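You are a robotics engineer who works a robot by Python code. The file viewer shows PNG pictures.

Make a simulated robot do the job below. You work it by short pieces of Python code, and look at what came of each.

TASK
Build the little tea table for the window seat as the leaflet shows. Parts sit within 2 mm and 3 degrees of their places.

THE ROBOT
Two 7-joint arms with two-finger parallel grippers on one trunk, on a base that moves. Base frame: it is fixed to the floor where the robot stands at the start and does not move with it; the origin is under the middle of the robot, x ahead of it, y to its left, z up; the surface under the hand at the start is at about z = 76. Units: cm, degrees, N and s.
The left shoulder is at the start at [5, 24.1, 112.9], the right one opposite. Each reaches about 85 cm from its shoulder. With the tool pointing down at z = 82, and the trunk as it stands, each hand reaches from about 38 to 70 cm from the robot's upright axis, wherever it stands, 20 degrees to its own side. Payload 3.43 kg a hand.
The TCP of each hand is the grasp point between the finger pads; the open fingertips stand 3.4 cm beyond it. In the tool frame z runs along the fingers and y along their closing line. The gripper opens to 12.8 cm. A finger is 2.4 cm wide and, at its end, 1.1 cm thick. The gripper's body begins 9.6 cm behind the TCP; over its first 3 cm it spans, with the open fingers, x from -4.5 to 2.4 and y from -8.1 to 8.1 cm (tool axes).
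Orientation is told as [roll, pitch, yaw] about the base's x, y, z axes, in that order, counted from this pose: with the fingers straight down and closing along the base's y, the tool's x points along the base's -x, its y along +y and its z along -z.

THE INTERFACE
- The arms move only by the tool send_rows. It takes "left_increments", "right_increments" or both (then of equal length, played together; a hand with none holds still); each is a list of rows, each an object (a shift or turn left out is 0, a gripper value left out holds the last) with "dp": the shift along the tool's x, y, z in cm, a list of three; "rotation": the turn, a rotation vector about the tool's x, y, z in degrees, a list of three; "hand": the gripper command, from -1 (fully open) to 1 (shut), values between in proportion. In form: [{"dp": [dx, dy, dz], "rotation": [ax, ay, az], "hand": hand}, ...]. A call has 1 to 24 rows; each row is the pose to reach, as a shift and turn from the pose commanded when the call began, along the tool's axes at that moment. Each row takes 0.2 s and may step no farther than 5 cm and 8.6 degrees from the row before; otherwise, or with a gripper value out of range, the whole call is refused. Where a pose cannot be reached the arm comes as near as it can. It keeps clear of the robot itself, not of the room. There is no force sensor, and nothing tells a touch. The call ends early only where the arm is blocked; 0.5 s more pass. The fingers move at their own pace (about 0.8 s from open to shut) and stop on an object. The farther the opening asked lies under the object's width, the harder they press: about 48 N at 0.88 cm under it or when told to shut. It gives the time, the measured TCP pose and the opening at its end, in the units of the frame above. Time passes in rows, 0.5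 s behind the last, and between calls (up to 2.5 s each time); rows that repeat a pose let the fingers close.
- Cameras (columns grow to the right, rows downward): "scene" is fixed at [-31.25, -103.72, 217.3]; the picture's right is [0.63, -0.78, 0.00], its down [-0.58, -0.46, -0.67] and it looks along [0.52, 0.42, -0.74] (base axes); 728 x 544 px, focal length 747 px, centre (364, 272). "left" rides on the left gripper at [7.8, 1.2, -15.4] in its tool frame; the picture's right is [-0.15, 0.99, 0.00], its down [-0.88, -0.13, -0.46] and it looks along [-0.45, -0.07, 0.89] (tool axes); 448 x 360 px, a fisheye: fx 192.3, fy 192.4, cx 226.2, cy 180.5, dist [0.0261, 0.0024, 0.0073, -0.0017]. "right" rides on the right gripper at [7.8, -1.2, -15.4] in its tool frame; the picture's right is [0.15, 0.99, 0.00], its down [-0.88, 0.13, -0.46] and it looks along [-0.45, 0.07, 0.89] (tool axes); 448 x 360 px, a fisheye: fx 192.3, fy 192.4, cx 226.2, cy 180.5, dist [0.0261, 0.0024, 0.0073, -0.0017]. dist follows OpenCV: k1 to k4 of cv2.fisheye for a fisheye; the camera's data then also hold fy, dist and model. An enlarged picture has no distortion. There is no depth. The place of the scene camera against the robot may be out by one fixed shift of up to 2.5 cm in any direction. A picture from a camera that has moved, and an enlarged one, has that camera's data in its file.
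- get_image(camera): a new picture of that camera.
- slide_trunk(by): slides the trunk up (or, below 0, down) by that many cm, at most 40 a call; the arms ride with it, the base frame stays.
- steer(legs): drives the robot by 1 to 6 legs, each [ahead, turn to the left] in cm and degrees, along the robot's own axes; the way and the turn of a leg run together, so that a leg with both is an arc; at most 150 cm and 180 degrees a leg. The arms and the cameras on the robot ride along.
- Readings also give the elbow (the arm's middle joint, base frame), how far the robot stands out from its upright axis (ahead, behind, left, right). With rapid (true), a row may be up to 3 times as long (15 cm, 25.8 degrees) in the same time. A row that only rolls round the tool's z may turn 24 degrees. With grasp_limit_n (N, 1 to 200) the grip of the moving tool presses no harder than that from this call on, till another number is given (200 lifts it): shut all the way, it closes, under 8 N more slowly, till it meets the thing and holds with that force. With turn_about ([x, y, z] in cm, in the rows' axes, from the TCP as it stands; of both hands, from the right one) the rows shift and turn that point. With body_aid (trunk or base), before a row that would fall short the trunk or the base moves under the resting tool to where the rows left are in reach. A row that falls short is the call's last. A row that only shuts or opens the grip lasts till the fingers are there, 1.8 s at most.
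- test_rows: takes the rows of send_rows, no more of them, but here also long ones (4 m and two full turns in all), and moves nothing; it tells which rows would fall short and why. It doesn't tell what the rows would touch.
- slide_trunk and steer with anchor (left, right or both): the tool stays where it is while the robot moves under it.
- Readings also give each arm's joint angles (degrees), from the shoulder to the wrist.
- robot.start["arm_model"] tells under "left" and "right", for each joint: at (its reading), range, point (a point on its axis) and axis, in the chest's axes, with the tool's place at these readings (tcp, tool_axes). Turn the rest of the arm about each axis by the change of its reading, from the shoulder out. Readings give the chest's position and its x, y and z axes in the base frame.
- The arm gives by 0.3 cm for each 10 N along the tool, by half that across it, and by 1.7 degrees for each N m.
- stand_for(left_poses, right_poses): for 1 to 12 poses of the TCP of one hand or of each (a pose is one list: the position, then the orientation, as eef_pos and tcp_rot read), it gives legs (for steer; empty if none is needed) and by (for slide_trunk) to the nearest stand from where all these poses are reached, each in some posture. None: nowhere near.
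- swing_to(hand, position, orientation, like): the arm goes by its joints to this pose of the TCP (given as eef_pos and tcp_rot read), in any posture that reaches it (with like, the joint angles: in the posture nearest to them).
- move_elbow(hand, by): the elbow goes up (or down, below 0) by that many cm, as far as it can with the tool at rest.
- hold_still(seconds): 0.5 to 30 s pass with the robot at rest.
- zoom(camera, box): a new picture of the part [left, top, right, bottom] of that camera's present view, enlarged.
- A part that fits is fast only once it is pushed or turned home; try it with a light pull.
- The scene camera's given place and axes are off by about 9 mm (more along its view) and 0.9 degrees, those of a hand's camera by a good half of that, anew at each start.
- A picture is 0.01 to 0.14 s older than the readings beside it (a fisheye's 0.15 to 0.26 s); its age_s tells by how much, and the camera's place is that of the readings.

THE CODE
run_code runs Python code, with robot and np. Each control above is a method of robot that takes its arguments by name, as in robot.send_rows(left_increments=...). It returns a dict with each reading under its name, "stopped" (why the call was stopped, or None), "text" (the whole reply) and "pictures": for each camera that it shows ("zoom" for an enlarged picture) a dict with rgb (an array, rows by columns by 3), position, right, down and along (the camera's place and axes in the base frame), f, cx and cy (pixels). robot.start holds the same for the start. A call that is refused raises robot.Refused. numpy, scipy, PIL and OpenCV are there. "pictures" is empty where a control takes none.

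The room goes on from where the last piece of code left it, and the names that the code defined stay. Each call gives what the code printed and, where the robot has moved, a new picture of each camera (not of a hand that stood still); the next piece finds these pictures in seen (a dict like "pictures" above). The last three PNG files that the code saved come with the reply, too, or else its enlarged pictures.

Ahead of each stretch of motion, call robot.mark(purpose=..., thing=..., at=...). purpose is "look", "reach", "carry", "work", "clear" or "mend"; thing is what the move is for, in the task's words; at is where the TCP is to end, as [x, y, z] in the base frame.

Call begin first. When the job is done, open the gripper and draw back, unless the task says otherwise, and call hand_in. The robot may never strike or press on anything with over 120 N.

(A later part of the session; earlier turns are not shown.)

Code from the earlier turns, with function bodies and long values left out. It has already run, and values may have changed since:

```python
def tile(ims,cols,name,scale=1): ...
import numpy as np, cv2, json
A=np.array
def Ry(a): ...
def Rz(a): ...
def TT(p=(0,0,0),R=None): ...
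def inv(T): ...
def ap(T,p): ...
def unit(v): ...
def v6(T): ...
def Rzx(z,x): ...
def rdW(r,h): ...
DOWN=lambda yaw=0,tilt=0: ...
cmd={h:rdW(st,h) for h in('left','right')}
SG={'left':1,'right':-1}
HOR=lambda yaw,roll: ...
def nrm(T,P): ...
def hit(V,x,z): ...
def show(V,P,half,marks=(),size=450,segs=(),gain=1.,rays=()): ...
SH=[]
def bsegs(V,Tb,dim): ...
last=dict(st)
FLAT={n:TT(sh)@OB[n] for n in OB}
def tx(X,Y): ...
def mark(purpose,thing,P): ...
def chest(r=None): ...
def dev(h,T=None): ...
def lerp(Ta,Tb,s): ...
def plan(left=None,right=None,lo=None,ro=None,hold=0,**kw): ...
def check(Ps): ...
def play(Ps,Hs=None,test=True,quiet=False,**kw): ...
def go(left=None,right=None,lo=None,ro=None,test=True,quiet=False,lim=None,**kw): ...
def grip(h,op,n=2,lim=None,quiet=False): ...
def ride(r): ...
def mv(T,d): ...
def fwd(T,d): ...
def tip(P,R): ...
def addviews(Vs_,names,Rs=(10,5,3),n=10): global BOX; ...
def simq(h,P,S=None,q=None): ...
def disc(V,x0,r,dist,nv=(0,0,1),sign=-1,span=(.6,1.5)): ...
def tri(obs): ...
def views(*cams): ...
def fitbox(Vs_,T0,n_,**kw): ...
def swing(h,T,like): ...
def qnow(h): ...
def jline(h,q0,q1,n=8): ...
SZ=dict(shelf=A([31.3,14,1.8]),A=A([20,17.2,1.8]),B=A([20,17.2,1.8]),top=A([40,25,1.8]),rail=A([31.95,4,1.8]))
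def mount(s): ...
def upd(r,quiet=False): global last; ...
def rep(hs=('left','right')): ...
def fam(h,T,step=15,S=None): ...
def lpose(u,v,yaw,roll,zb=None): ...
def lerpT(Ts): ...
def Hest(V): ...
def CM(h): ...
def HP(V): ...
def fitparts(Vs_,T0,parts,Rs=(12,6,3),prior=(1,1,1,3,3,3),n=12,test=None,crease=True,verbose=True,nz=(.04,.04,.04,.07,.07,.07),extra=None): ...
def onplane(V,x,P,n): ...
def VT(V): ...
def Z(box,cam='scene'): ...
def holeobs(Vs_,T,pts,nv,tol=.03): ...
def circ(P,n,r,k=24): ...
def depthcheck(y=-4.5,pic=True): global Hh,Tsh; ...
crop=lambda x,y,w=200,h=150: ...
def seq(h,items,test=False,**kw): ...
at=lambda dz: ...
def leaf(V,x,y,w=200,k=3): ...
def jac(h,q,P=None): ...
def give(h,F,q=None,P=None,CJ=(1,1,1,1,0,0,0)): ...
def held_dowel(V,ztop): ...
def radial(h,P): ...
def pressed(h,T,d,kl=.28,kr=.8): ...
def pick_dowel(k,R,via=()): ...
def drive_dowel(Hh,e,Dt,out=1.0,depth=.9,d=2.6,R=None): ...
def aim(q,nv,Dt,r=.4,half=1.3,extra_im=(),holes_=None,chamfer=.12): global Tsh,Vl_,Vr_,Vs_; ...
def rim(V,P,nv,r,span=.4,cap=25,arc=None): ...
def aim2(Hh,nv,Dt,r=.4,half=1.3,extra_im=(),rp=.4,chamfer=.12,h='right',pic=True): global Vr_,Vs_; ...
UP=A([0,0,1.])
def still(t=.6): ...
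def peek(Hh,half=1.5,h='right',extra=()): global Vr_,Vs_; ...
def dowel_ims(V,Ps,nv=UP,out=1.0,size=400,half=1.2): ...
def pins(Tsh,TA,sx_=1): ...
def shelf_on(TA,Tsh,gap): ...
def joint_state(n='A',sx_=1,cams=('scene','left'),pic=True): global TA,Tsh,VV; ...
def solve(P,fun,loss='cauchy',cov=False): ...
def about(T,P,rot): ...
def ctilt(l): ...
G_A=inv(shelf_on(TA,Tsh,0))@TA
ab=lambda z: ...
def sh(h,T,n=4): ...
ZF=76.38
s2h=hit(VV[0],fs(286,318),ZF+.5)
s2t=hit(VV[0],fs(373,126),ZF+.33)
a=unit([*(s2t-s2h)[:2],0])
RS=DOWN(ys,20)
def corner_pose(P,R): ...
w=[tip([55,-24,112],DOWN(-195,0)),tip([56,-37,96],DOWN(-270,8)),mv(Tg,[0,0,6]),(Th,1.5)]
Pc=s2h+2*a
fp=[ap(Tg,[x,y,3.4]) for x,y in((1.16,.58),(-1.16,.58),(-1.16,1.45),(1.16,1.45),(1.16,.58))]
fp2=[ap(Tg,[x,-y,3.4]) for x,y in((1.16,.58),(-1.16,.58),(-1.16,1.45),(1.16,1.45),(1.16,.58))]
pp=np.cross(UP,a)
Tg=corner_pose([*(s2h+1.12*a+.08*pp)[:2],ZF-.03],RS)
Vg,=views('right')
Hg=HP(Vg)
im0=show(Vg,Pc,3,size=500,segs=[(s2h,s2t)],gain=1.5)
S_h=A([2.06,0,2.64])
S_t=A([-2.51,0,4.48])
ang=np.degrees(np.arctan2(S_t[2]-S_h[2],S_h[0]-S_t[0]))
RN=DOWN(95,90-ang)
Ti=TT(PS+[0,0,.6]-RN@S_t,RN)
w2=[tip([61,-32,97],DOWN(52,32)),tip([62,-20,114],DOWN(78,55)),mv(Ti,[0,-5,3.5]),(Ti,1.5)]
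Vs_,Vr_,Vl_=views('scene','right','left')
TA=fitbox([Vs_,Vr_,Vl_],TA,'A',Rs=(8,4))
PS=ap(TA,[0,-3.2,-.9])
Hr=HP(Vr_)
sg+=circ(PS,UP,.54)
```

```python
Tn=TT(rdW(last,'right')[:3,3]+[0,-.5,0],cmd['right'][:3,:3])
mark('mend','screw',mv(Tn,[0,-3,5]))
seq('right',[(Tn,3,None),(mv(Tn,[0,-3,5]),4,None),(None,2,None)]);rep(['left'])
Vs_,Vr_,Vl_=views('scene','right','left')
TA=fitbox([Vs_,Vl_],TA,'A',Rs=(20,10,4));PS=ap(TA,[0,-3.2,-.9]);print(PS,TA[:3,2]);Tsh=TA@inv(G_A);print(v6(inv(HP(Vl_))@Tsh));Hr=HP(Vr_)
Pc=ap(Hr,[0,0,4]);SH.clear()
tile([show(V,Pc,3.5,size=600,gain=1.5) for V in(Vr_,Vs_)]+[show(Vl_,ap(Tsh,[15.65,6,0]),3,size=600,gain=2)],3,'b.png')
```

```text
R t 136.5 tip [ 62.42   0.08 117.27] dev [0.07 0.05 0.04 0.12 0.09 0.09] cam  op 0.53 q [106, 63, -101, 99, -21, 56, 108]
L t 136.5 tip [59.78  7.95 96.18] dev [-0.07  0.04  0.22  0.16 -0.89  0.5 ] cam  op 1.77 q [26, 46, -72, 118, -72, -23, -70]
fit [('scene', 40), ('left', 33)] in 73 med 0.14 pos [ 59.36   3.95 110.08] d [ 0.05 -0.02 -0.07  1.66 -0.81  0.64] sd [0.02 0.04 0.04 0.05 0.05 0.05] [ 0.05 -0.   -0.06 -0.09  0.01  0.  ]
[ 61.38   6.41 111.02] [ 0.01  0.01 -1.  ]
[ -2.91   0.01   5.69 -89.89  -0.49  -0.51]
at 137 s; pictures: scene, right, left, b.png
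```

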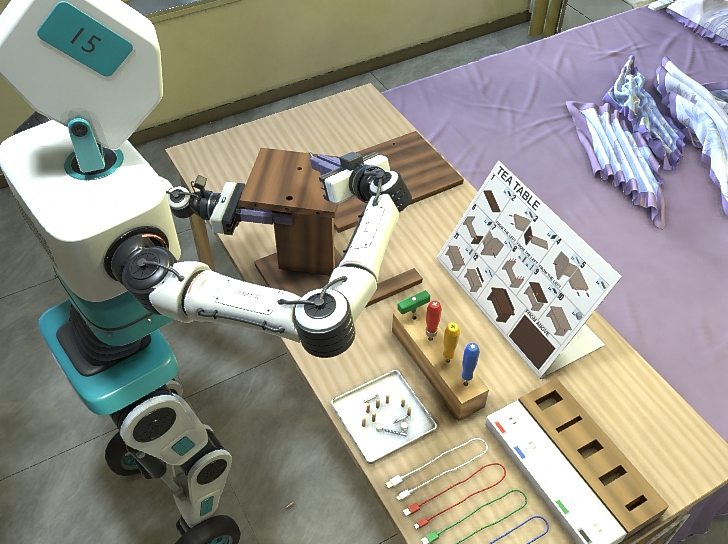

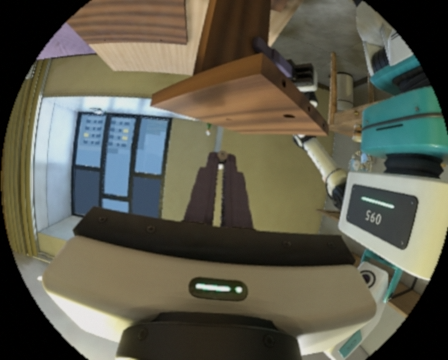

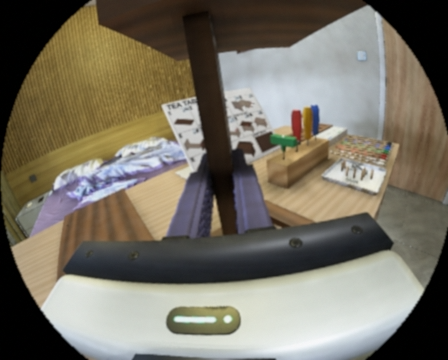

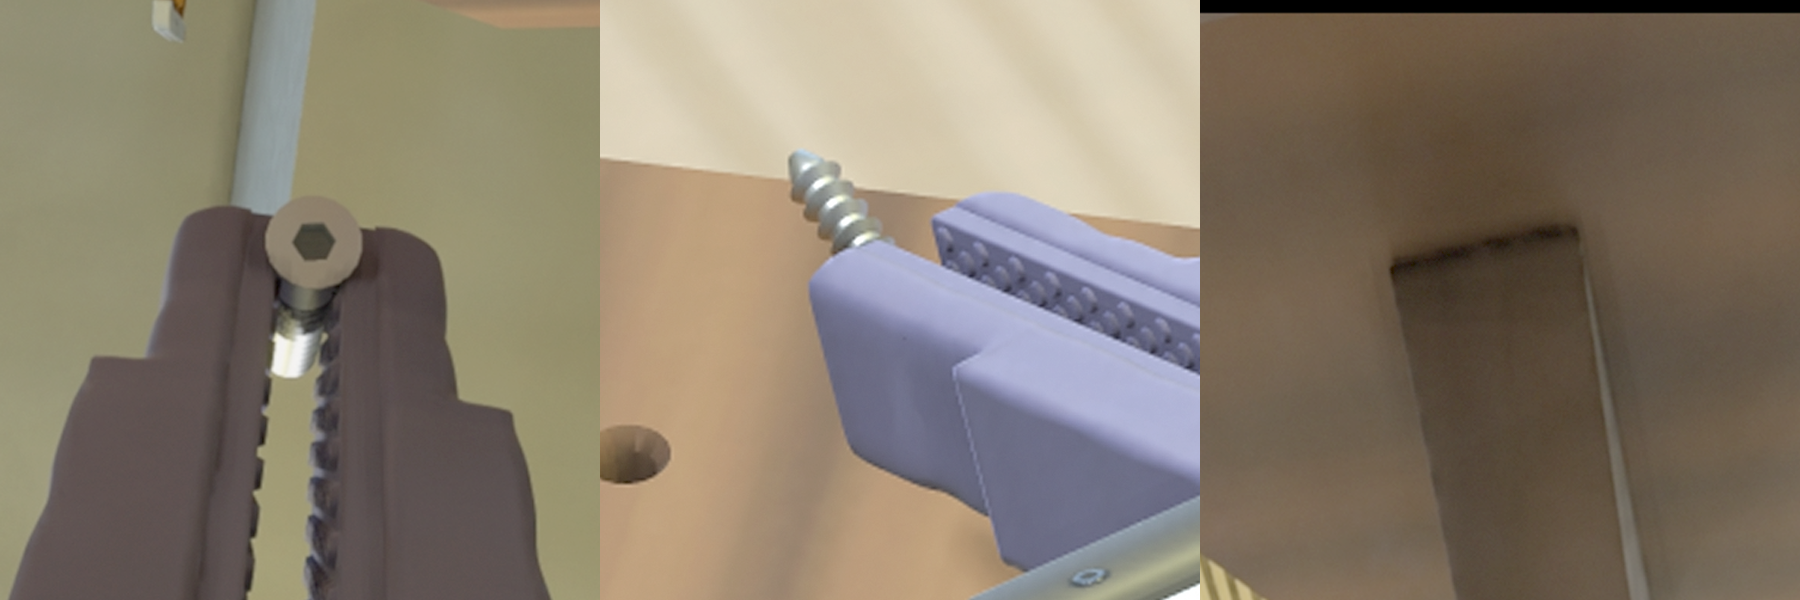

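```python
fr,fs,_=SH
ny=Hr[:3,1];Pt_s=ap(inv(Hr),onplane(Vs_,fs(200,155),Hr[:3,3],ny));print('tip by scene',Pt_s)
C=CM('right');dh=unit(C[:3,:3]@[*fr(314,241),1]);dt=unit(C[:3,:3]@[*fr(292,363),1])
kt=(Pt_s-C[:3,3])@dt;print('tip by hand cam',C[:3,3]+kt*dt)
S_t=Pt_s*[1,0,1];ks=np.linspace(16,21,500);Hc=C[:3,3]+ks[:,None]*dh;S_h=Hc[np.abs(np.linalg.norm(Hc-S_t,axis=1)-4.95).argmin()];print('head',S_h)
ang=np.degrees(np.arctan2(S_t[2]-S_h[2],S_h[0]-S_t[0]));print(ang)
s='''
def grid(x,y,z,n=(2,2,2)):
    return np.stack(np.meshgrid(*[np.linspace(a,b,k) for (a,b),k in zip((x,y,z),n)]),-1).reshape(-1,3)
def handpts(h,op):
    o=op/2;f=np.vstack([grid((-1.16,1.16),(o,o+1.0),(-.6,3.4),(3,2,5)),grid((-1.2,1.2),(o,o+1.7),(-9.6,-.6),(2,2,7))])
    an=np.radians(np.arange(0,360,30));ring=lambda r,z:np.c_[r*np.cos(an),r*np.sin(an),np.full(12,z)]
    return dict(finger=np.vstack([f,f*[1,-1,1]]),body=np.vstack([grid((-2.4,2.4),(-6.3,6.3),(-15,-9.6),(3,7,3)),grid((-4.5,-2.4),(-3.5,3.5),(-15,-9.6),(2,4,3))]),
      cam=grid((5.5,10.5),(1.16*SG[h]-2.3,1.16*SG[h]+2.3),(-19,-14.2),(3,3,3)),wrist=np.vstack([ring(4.2,-17),ring(5.5,-21),ring(6,-24),ring(5,-28)]))
def bx(lo,hi): return (TT((A(lo)+A(hi))/2),A(hi,float)-A(lo))
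OBS=dict(table=bx((47.6,-90,72.8),(118,71.2,75.95)),rack=bx((70.7,-46.5,76),(77.8,-18.8,82.2)),tkey=bx((69.8,-23.8,82),(78.8,-21.2,87.8)),drivers=bx((72.4,-44.8,82),(76.2,-27.6,94.5)),
  tray=bx((48.8,-46.5,76),(65.6,-29.2,76.35)),leaflet=(TT((100.5,-25.7,89.2),Ry(29.6)),A([.4,42,30.4])),strip=bx((69,-85,76),(90,-49,81)))
def sdist(P,T,d):
    q=np.abs(ap(inv(T),P))-A(d)/2;return np.linalg.norm(np.maximum(q,0),axis=-1)+np.minimum(q.max(-1),0)
def clearance(h,Ts,op=None,held=None,skip=(),lim=1.5):
    G=handpts(h,last[h+'_opening'] if op is None else op)
    if held is not None:G['held']=A(held,float)
    out={}
    for g,p in G.items():
        P=np.stack([ap(T,p) for T in Ts])
        for o,(T,d) in OBS.items():
            if o in skip or (g,o) in skip:continue
            s=sdist(P,T,d).min(1)
            if s.min()<lim:out[g+'/'+o]=(round(float(s.min()),2),int(s.argmin()),len(Ts))
    return out
def boxpts(T,d,n=(5,5,2)): return ap(T,grid(*[(-x/2,x/2) for x in d],n))
def go(left=None,right=None,lo=None,ro=None,test=True,quiet=False,lim=None,held={},skip=(),tol=0.,dry=False,op={},**kw):
    Ps,Hs=plan(left,right,lo,ro,**kw)
    for h in Ps:
        o=op.get(h,max([last[h+'_opening']]+[(1-x)*6.4 for x in Hs[h] if x is not None]) if any(x is not None for x in Hs[h]) else None)
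        c=clearance(h,Ps[h][1:] or Ps[h],o,held.get(h),skip)
        if c and (dry or not quiet):print('near',h,c)
        if not dry and any(v[0]<tol for v in c.values()):raise RuntimeError('would touch '+str(c))
    if dry:
        print(len(next(iter(Ps.values()))),'rows',check(Ps));return Ps
    return play(Ps,Hs,test=test,quiet=quiet,**({'grasp_limit_n':lim} if lim else {}))
'''
open('lib.py','a').write(s);exec(s)
OBS.update(top=(FLAT['top'],SZ['top']),rail=(FLAT['rail'],SZ['rail']),B=(FLAT['B'],SZ['B']),A=(TA,SZ['A']),shelf=(Tsh,SZ['shelf']))
for psi in(95,75,55):
    RN=Rz(psi)@Ry(ang)@HOR(0,0);Ti=TT(PS+[0,0,.6]-RN@S_t,RN);print(psi,ap(Ti,S_h)-ap(Ti,S_t),ap(Ti,[0,0,3.4]))
    R1=cmd['right'][:3,:3]
    for sgn in(1,-1):
        mid=lerp(TT((0,0,0),R1@Rz(90*sgn)),TT((0,0,0),RN@Rz(-90*sgn)),.5)[:3,:3]
        w=[tip([62,0,121],mid),mv(Ti,[0,0,3]),(Ti,1.5)];go(right=w,dry=True,held={'right':[S_h,S_t]},w=8.3)
```

```text
tip by scene [-1.46  0.    5.7 ]
tip by hand cam [-1.54  0.06  5.67]
head [ 1.55 -0.01  1.77]
52.602449265807174
95 [-0.01 -0.    4.95] [ 61.41   6.17 114.34]
near right {'held/A': (0.6, 24, 25)}
26 rows ['right hand would fall short: row 10, 11, 12, 13, 14, 15, 16, 17, 18, 19, 20, 21, 22, 23, 24 (row 10: joint 3, 7 at its end (1 is at the shoulder); short by 0.5 cm and 9.0 degrees; another posture of the arm reaches the last pose; with body_aid the robot looks for a place from which the rows are in reach)']
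near right {'held/A': (0.6, 24, 25)}
26 rows ['right hand would fall short: row 22, 23, 24 (row 22: joint 3, 7 at its end (1 is at the shoulder); short by 0.3 cm and 104.0 degrees; another posture of the arm reaches the last pose; with body_aid the robot looks for a place from which the rows are in reach)']
75 [-0.01  0.    4.95] [ 61.32   6.18 114.34]
near right {'held/A': (0.6, 26, 27)}
28 rows ['right hand would fall short: row 10, 11, 12, 13, 14, 15, 16, 17, 18, 19, 20, 21 (row 10: joint 3, 7 at its end (1 is at the shoulder); short by 1.0 cm and 18.0 degrees; another posture of the arm reaches the last pose; with body_aid the robot looks for a place from which the rows are in reach)']
near right {'held/A': (0.6, 23, 24)}
25 rows ['every row is in reach']
55 [-0.01  0.    4.95] [ 61.25   6.21 114.34]
near right {'held/A': (0.6, 27, 28)}
29 rows ['right hand would fall short: row 8, 9, 10, 11, 12, 13, 14, 15, 16, 17, 18, 19, 20 (row 8: joint 3, 7 at its end (1 is at the shoulder); short by 0.4 cm and 6.0 degrees; another posture of the arm reaches the last pose; with body_aid the robot looks for a place from which the rows are in reach)']
near right {'held/A': (0.6, 22, 23)}
24 rows ['every row is in reach']
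at 137 s; pictures: scene
```

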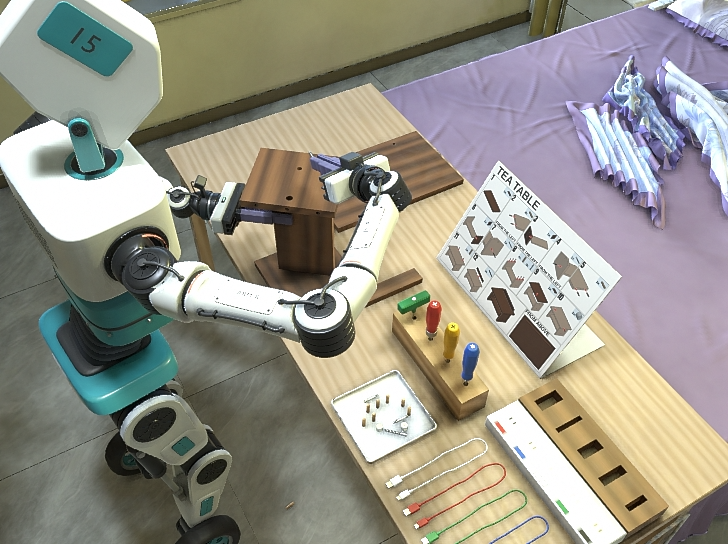

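```python
psi=32;RN=Rz(psi)@Ry(ang)@HOR(0,0);Ti=TT(PS+[0,0,.6]-RN@S_t,RN)
mid=lerp(TT((0,0,0),R1@Rz(-80)),TT((0,0,0),RN@Rz(80)),.5)[:3,:3]
w=[tip([61.5,2,120],mid),mv(Ti,[0,0,2.5]),(Ti,1.2)]
mark('carry','screw',mv(Ti,[0,0,-2]))
go(right=w,held={'right':[S_h,S_t]},w=8.3,hold=3)
Vs_,Vr_,Vl_=views('scene','right','left')
TA=fitbox([Vs_,Vr_,Vl_],TA,'A',Rs=(8,4));PS=ap(TA,[0,-3.2,-.9]);Hr=HP(Vr_)
sg=[tuple(ap(Hr,[S_h,S_t]))];print(PS,sg[0][1]-PS,sg[0][0]-sg[0][1],dev('right',Hr));sg+=circ(PS,UP,.54)
tile([show(V,PS+[0,0,2.],3,size=600,segs=sg,gain=1.5) for V in(Vr_,Vs_)],2,'b.png')
```

```text
near right {'held/A': (0.6, 20, 24)}
R t 142.0 tip [ 61.18   6.28 114.34] dev [ 0.13  0.1   0.04  0.07  0.04 -0.04] cam  op 0.52 q [132, 34, -106, 122, -91, 62, 68]
fit [('scene', 34), ('right', 23), ('left', 34)] in 88 med 0.26 pos [ 59.39   3.99 110.03] d [ 0.04  0.04 -0.05 -0.22  0.13 -0.24] sd [0.01 0.02 0.02 0.08 0.06 0.06] [-0.01  0.03 -0.03  0.01 -0.01 -0.05] [ 0.02 -0.02 -0.07 -0.    0.03  0.03]
[ 61.44   6.45 110.96] [ 0.04 -0.04  0.69] [ 0.   -0.    4.95] [ 0.1  -0.02  0.02  0.11  0.07 -0.01]
at 142 s; pictures: scene, right, left, b.png
```

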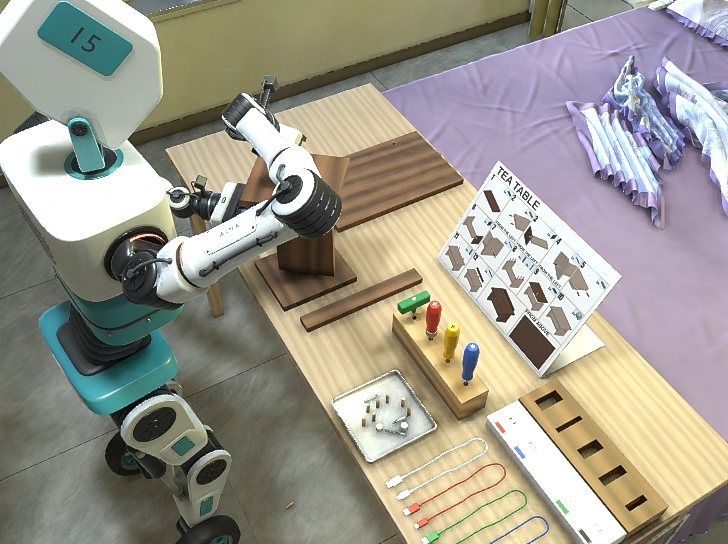

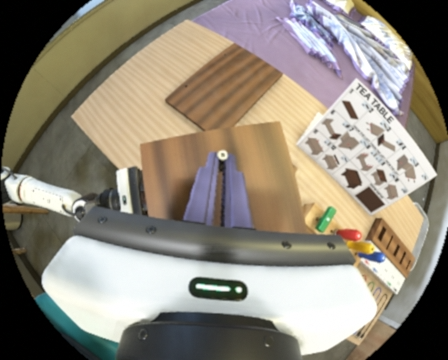

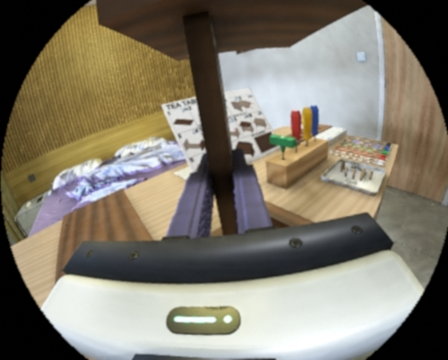

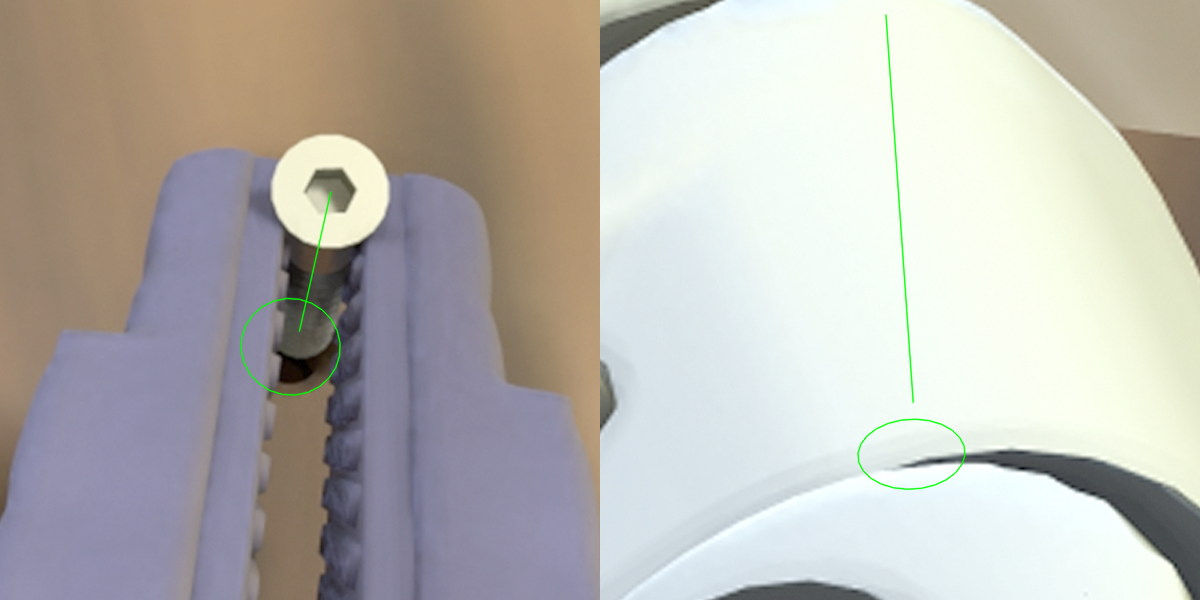

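```python
T0=mv(cmd['right'],[-.04,.04,0])
seq('right',[(mv(T0,[0,0,-.69-1.75]),6,None),(None,2,None)])
Vs_,Vr_=views('scene','right');Hr=HP(Vr_);sg=[tuple(ap(Hr,[S_h,S_t]))];print(sg[0][1]-PS,dev('right',Hr));sg+=circ(PS,UP,.54)
tile([show(V,PS+[0,0,2.],2.5,size=450,segs=sg,gain=1.5) for V in(Vr_,)],1,'b.png')
```

```text
R t 143.7 tip [ 61.14   6.32 111.9 ] dev [0.1  0.04 0.   0.14 0.08 0.02] cam  op 0.52 q [129, 34, -108, 124, -96, 61, 71]
[-0.06 -0.01 -1.82] [ 0.04 -0.03 -0.04  0.13  0.12 -0.05]
at 144 s; pictures: scene, right, left, b.png
```

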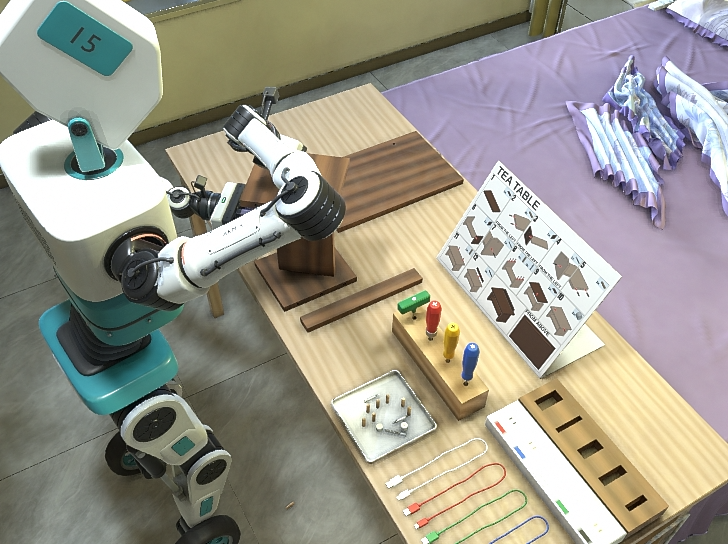

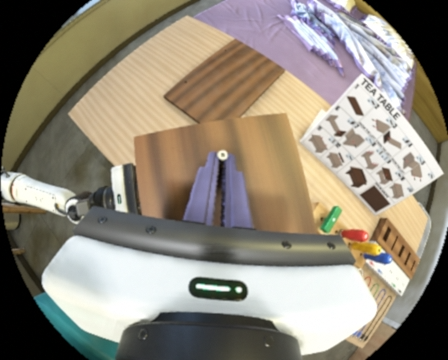

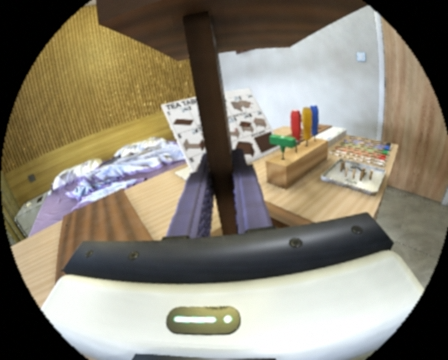

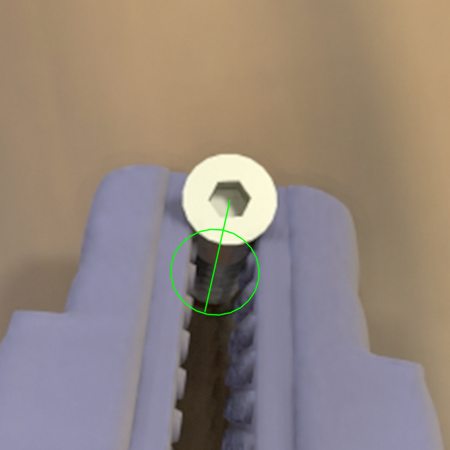

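```python
Tn=fwd(cmd['right'],-5);Tr=tip([60,-8,119],DOWN(-115,0))
mark('clear','screw',Tr)
grip('right',2.4,n=1,quiet=True)
go(right=[(Tn,2),Tr],ro=[(.35,10.8)],hold=2,op={'right':2.4},w=8.3)
Vs_,Vr_,Vl_=views('scene','right','left');Pk=A([74.3,-22.5,86])
tile([show(Vr_,PS+[0,0,2],2.5,size=450,segs=circ(PS,UP,.54)+circ(PS+[0,0,3],UP,.5),gain=1.3)]+[show(V,Pk,6.5,size=450) for V in(Vr_,Vs_,Vl_)],4,'b.png')
```

```text
R t 147.2 tip [ 60.  -8. 119.] dev [ 0.14  0.06 -0.02 -0.05  0.13 -0.2 ] cam  op 10.75 q [130, 36, -102, 90, -58, 102, -3]
at 147 s; pictures: scene, right, left, b.png
```

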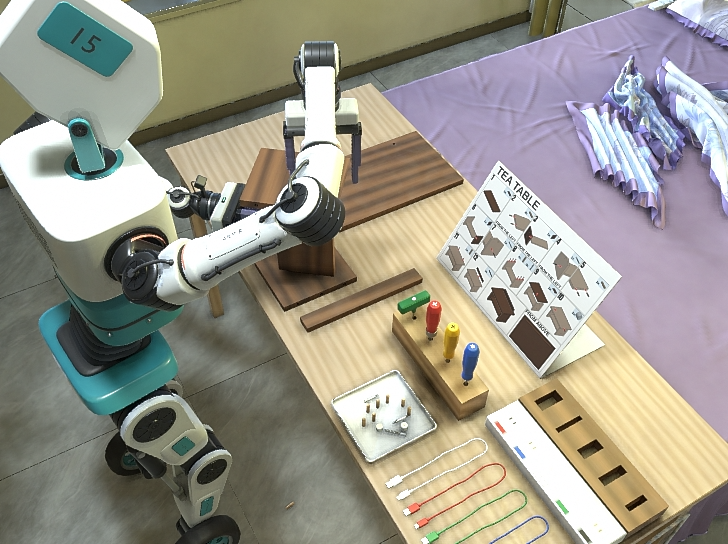

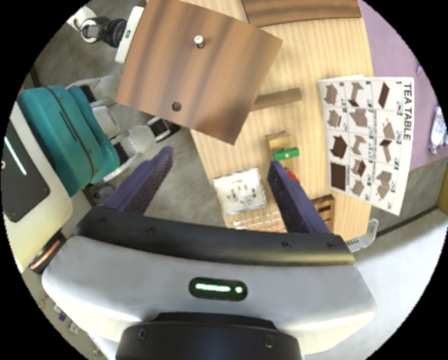

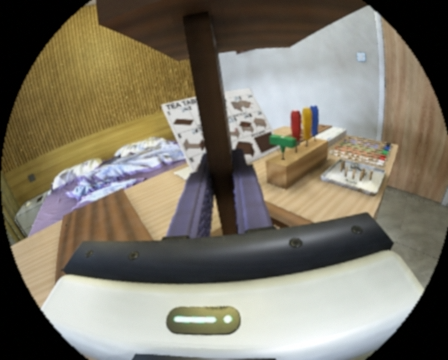

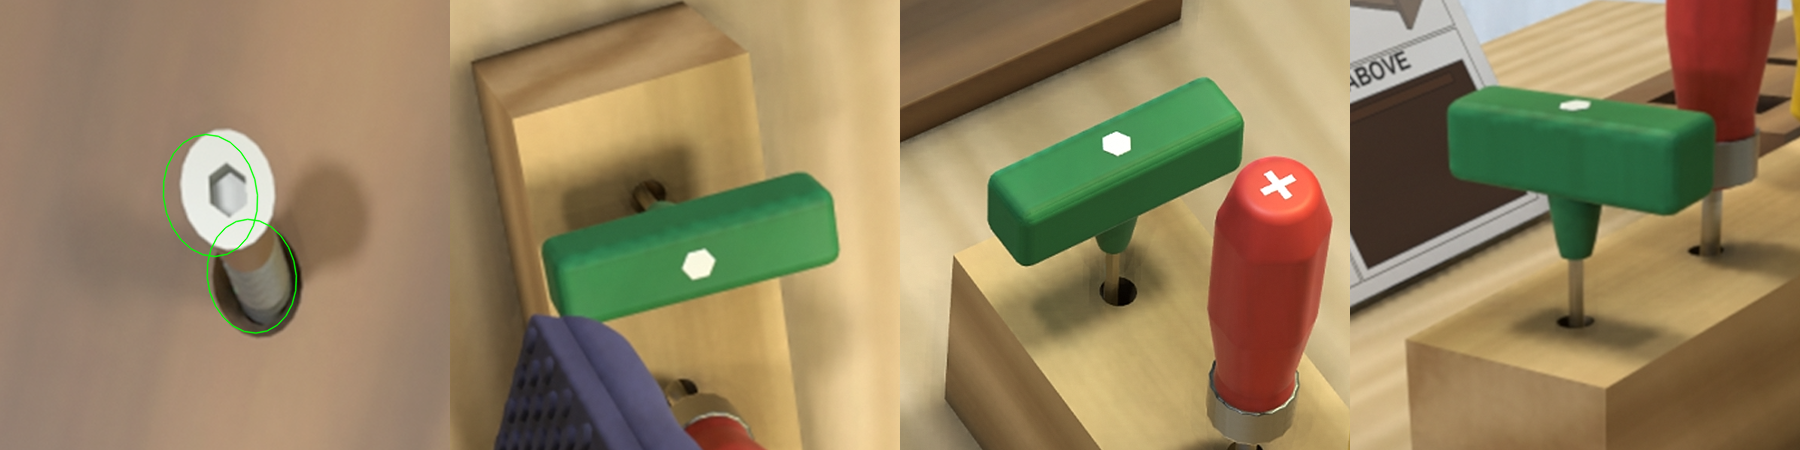

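```python
f0,fr,fs,fl=SH
Ktop=tri([(Vr_,fr(249,264)),(Vs_,fs(217,143)),(Vl_,fl(225,105))]);print('top',Ktop,tri.e)
Khole=tri([(Vr_,fr(199,193)),(Vs_,fs(218,292)),(Vl_,fl(226,322))]);print('hole',Khole,tri.e)
zr=Khole[2]
Ksh=tri([(Vs_,fs(212.5,292)),(Vl_,fl(226,322)),(Vr_,fr(196,196))]);print('shaft',Ksh,tri.e)
for q in[(94,243),(112,315),(358,170),(389,262)]:print(hit(Vr_,fr(*q),Ktop[2]-.4))
print('bar bottom',onplane(Vl_,fl(225,201),Ktop+[0,1.1,0],[0,1,0]),'cone end',onplane(Vl_,fl(226,259),Ktop,[0,1,0]))
print('shaft dia',np.linalg.norm(onplane(Vl_,fl(218.5,290),Ktop,unit(VT(Vl_)[:3,3]-Ktop))-onplane(Vl_,fl(234,290),Ktop,unit(VT(Vl_)[:3,3]-Ktop))))
print('screw head',hit(Vr_,f0(228,189),PS[2]+3.0),hit(Vr_,f0(228,189),PS[2]+2.6),'hole',hit(Vr_,f0(256,279),PS[2]),PS)
Tk=TT(Ktop-[0,0,1.2],Rz(0));sg=lambda V:bsegs(V,Tk,A([8,2.2,2.4]))
SH.clear();tile([show(V,Pk+[0,0,1],5,size=500,segs=sg(V)) for V in(Vr_,Vs_,Vl_)],3,'b.png')
```

```text
top [ 74.   -22.23  89.62] [0.044, 0.047, 0.048]
hole [ 74.33 -22.53  82.97] [0.023, 0.075, 0.013]
shaft [ 74.23 -22.51  83.01] [0.142, 0.072, 0.064]
[ 70.12 -20.63  89.22]
[ 70.22 -22.85  89.22]
[ 77.24 -20.65  89.22]
[ 77.74 -23.5   89.22]
bar bottom [ 73.31 -21.13  87.28] cone end [ 74.09 -22.23  85.09]
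shaft dia 0.4208014491833389
screw head [ 61.64   6.44 113.96] [ 61.62   6.55 113.56] hole [ 61.48   6.4  110.96] [ 61.44   6.45 110.96]
at 147 s; pictures: b.png
```

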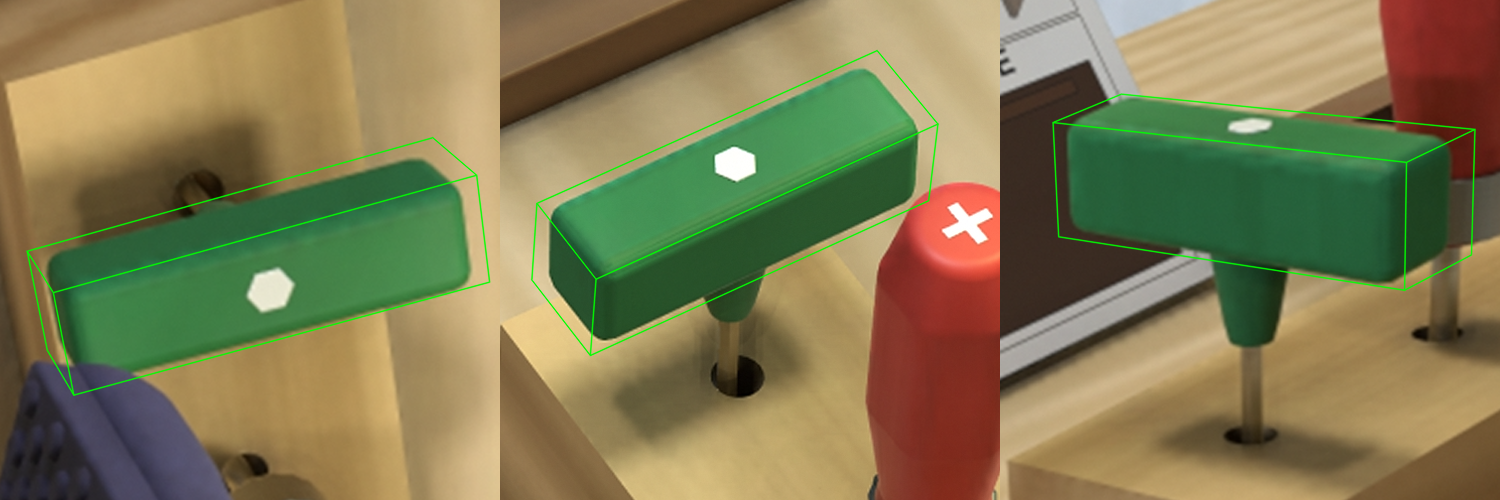

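```python
OBS.update(rack=bx((70.7,-46.5,76),(77.8,-18.8,83)),drivers=bx((72.3,-45,83),(76.2,-27.6,96)),A=(TA,SZ['A']));OBS.pop('tkey')
OBS['screw']=bx(PS-[.5,.5,0],PS+[.6,.6,3.1])
kax=unit(A([74.2,-22.42,83])-Ktop);RK=Rzx(kax,[0,1,0]);Kc=Ktop+1.15*kax;TK=tip(Kc+2.3*kax,RK)
mark('reach','hex key',TK)
go(right=[tip([72,-20,108],DOWN(-95,0)),fwd(TK,-7),(fwd(TK,-1),2.5),(TK,1.)],ro=9.6,hold=2)
Vr_,=views('right');Hr=HP(Vr_);q=ap(inv(Hr),Ktop);print('key top in tool',q,dev('right',Hr))
x=nrm(VT(Vr_),Ktop);x2=disc(Vr_,x,.35,np.linalg.norm(Ktop-VT(Vr_)[:3,3]));print('seen',ap(inv(Hr),hit(Vr_,x2,Ktop[2])))
tile([show(Vr_,Kc,6,size=500,marks=[Ktop],rays=[x2])],1,'b.png')
```

```text
R t 150.7 tip [ 74.1  -22.33  86.18] dev [-0.07  0.11 -0.17 -0.08 -0.03 -0.25] cam  op 9.56 q [93, 44, -113, 72, -84, 71, -54]
key top in tool [-0.01  0.07 -0.17] [-0.07  0.   -0.12 -0.11 -0.02 -0.25]
seen [ 0.17 -0.09 -0.18]
at 151 s; pictures: scene, right, left, b.png
```

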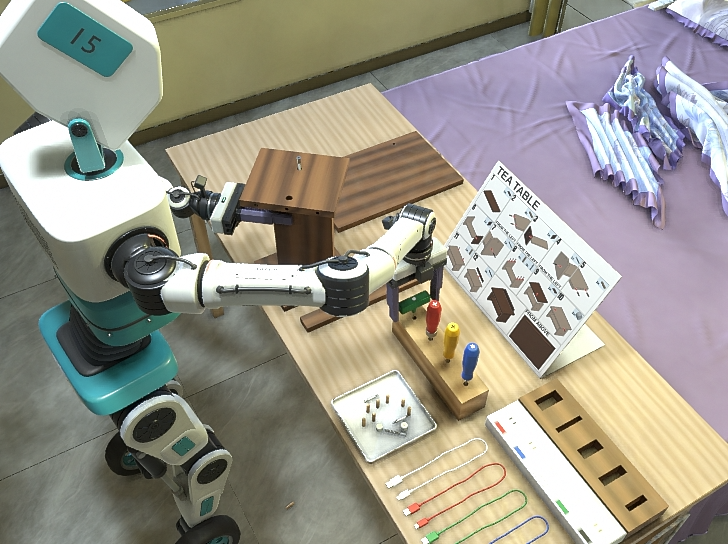

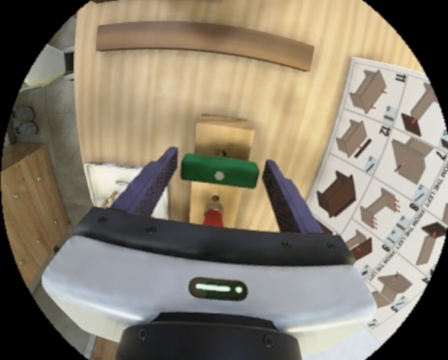

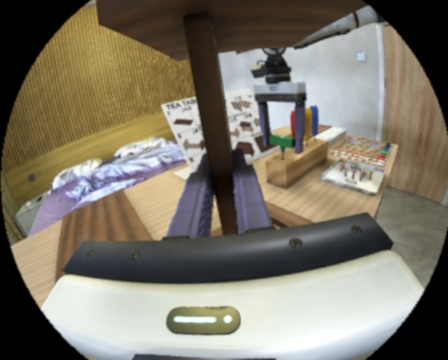

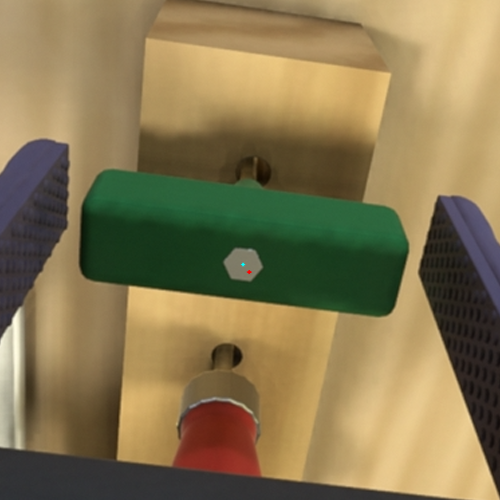

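```python
TK=TK@TT((.15,-.1,0))
seq('right',[(TK,1,None),(None,1,0),(None,1,None)]);TKrack=cmd['right'].copy()
Vk,=views('right');Hk=HP(Vk);KH_tool=ap(inv(Hk),Khole);print('rack hole in tool',KH_tool)
mark('carry','hex key',tip(PS+[0,0,13],DOWN(0,0)))
seq('right',[(fwd(TK,-9),5,None),(None,2,None)])
Vs_,Vr_,Vl_=views('scene','right','left');Hr=HP(Vr_);sg=[tuple(ap(Hr,[[0,0,0],[0,0,13]]))]
tile([show(V,ap(Hr,[0,0,6.5]),7.5,size=600,marks=ap(Hr,[[0,0,z] for z in(0,8,10,12)])) for V in(Vr_,Vs_,Vl_)],3,'b.png')
```

```text
R t 152.1 tip [ 74.   -22.18  86.17] dev [ 0.03  0.05 -0.06 -0.18 -0.03 -0.15] cam  op 7.51 q [93, 44, -113, 73, -84, 71, -54]
rack hole in tool [-0.23  0.21  6.59]
R t 153.6 tip [ 73.73 -21.92  95.16] dev [ 0.14  0.04 -0.14 -0.08  0.17 -0.25] cam  op 7.51 q [103, 45, -112, 76, -80, 80, -54]
at 154 s; pictures: scene, right, b.png
```

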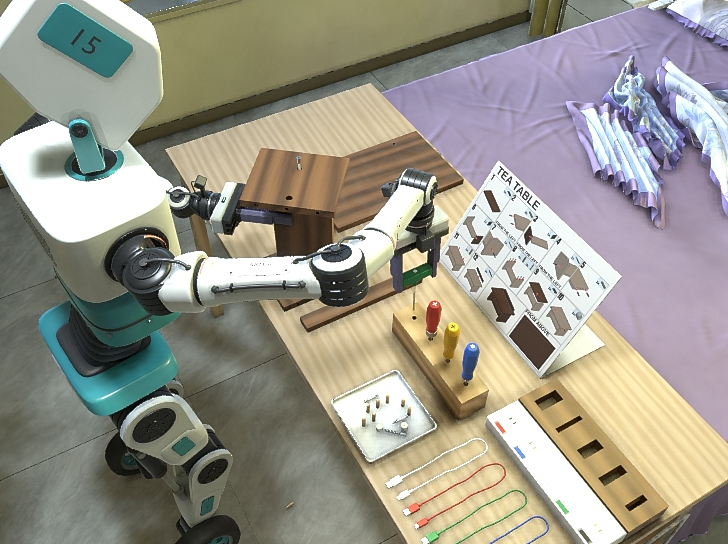

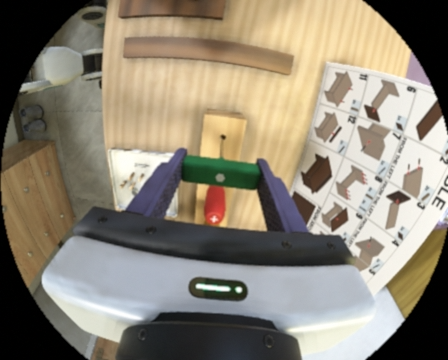

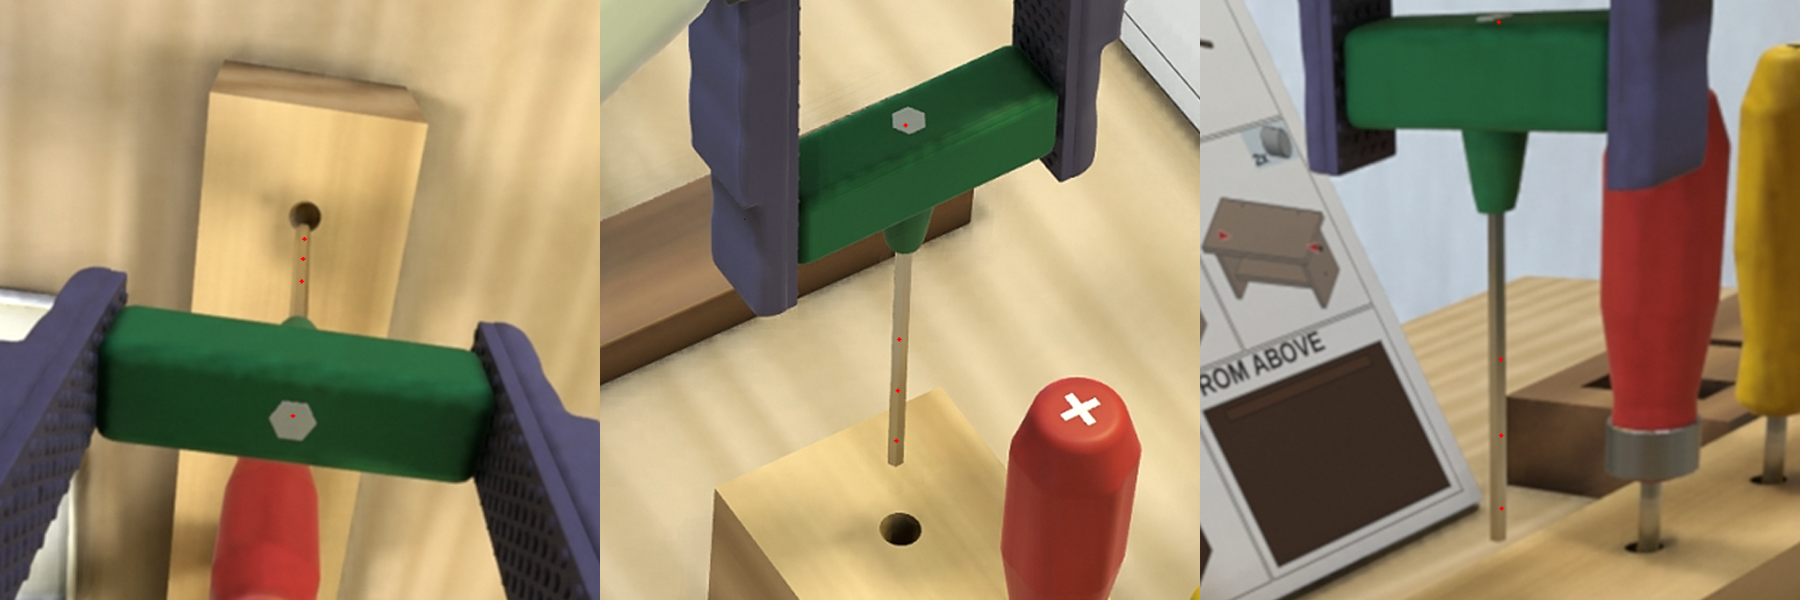

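```python
fr,fs,fl=SH
Kt=tri([(Vr_,fr(304,229)),(Vs_,fs(296,461)),(Vl_,fl(298,539))]);print(ap(inv(Hr),Kt),tri.e)
SH.clear()
ims=[show(V,Kt,1,size=400,gain=1.5,segs=circ(ap(Hr,[0,0,12.85]),Hr[:3,2],.22)) for V in(Vr_,Vs_,Vl_)]+[show(Vs_,PS+[0,0,2],2,size=400,marks=[A([61.64,6.44,113.96]),A([61.62,6.55,113.56]),PS])]
tile(ims,4,'b.png')
Th=TT(A([61.63,6.46,114.0+.8+12.85]),DOWN(-30,0))
Ps=go(right=[fwd(TK,-20),TT((66,-8,129),DOWN(-55,0)),mv(Th,[0,-1,2]),(Th,1.)],held={'right':[[0,0,12.85],[0,0,8]]},dry=True)
sp=[Th@TT((0,0,0),Rz(a)) for a in np.r_[0:241:20,220:-61:-20]]
print(check({'right':Ps['right'][::2]+sp[::2]}))
```

```text
[ 0.06  0.02 12.86] [0.04, 0.044, 0.038]
near right {'held/screw': (0.74, 15, 16)}
17 rows ['every row is in reach']
['every row is in reach']
at 154 s; pictures: scene, b.png
```

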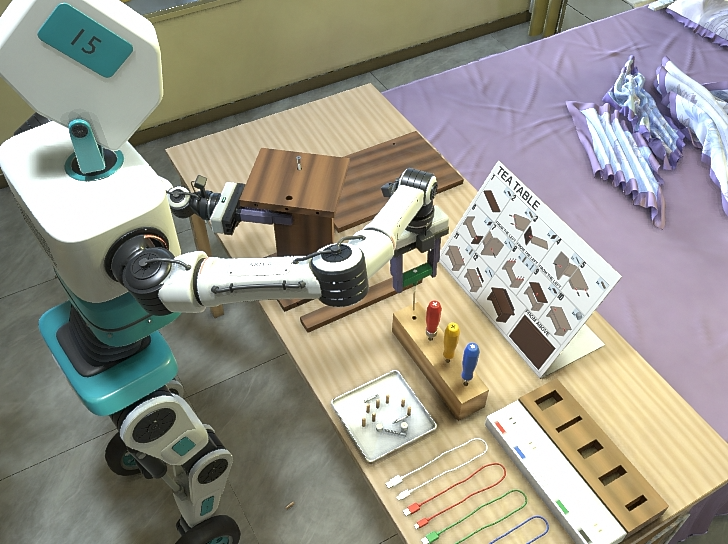

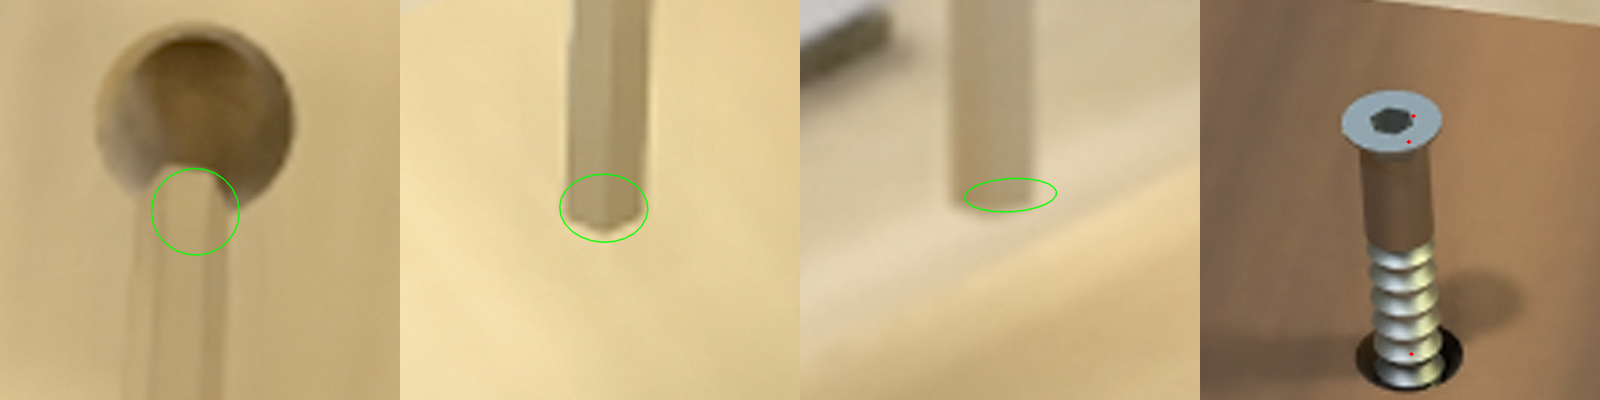

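```python
Kt=A([.04,-.02,12.86]);R_=DOWN(-30,0);Ph=PS+[0,0,3.05];Th=TT(Ph+[0,0,.7]-R_@Kt,R_)
go(right=[fwd(TK,-20),TT((66,-8,129),DOWN(-55,0)),mv(Th,[0,-1,2]),(Th,1.)],held={'right':[Kt,[0,0,8]]},hold=3)
Vs_,Vr_=views('scene','right');Hr=HP(Vr_);print(ap(Hr,Kt)-Ph,dev('right',Hr))
def hexsegs(T,r=.23,a0=90):
    a=np.radians(a0+np.arange(0,361,60));Q=ap(T,np.c_[r*np.cos(a),r*np.sin(a),0*a]);return list(zip(Q,Q[1:]))
sg=hexsegs(Hr@TT(Kt))+circ(Ph,UP,.5)
tile([show(V,Ph+[0,0,.3],1.2,size=500,segs=sg,gain=1.3) for V in(Vr_,Vs_)],2,'b.png')
```

```text
near right {'held/screw': (0.65, 15, 19)}
R t 157.7 tip [ 61.48   6.44 124.17] dev [ 0.02 -0.05 -0.03  0.12 -0.19 -0.1 ] cam  op 7.51 q [130, 7, -101, 59, -53, 106, -88]
[ 0.07 -0.06  0.62] [ 0.03 -0.09 -0.08  0.16 -0.18 -0.14]
at 158 s; pictures: scene, right, left, b.png
```

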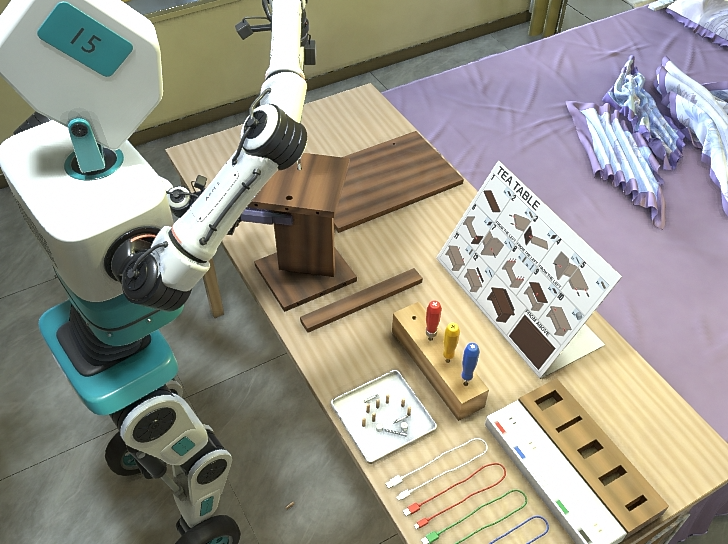

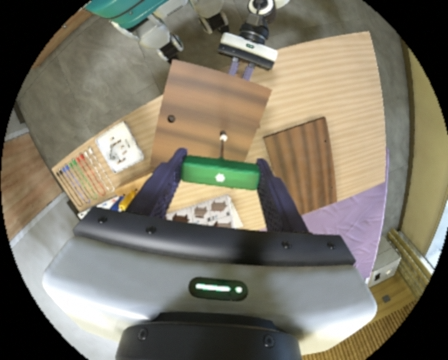

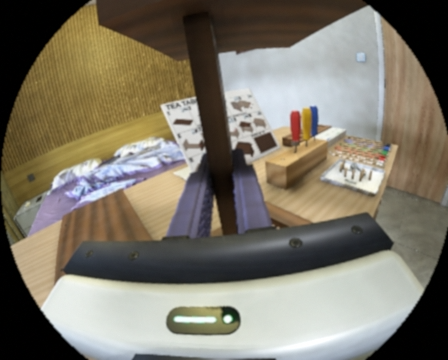

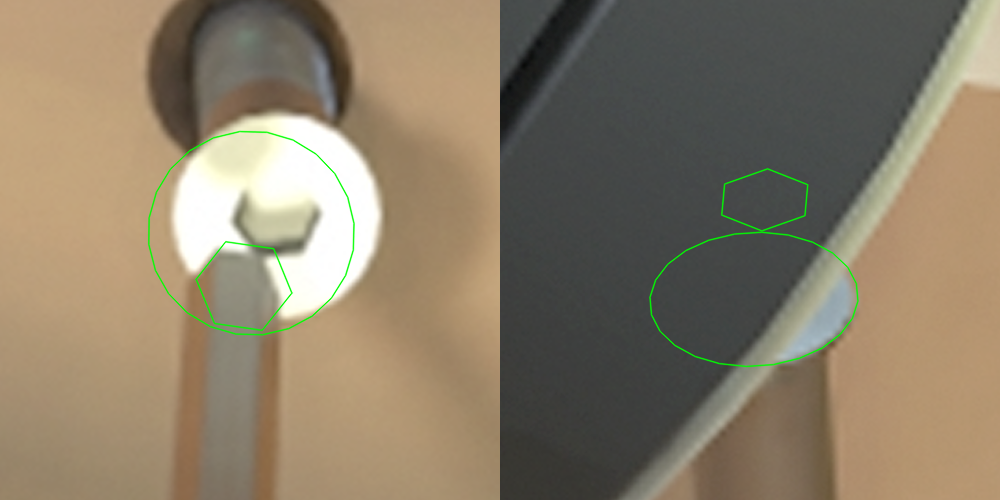

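```python
Kt=A([.02,-.07,12.86])
T0=cmd['right']@TT((.21,.17,.35))@TT(Kt)@TT((0,0,0),Rz(-10))@TT(-Kt)
seq('right',[(T0,3,None),(None,2,None)])
def keylook(half=1.0):
    global Vs_,Vr_,Hr
    Vs_,Vr_=views('scene','right');Hr=HP(Vr_);print('tip-head',ap(Hr,Kt)-Ph,'dev',dev('right',Hr))
    sg=hexsegs(Hr@TT(Kt))
    tile([show(Vr_,ap(Hr,Kt),half,size=400,segs=sg,gain=1.),show(Vs_,ap(Hr,Kt),2.5,size=400,segs=sg+circ(PS,UP,.54))],2,'b.png')
keylook()
```

```text
R t 158.8 tip [ 61.37   6.7  123.82] dev [-0.02  0.01 -0.11  0.15 -0.16 -0.2 ] cam  op 7.51 q [129, 7, -99, 60, -54, 106, -97]
tip-head [-0.06  0.28  0.26] dev [ 0.02  0.04 -0.09  0.17 -0.13 -0.24]
at 159 s; pictures: scene, right, b.png
```

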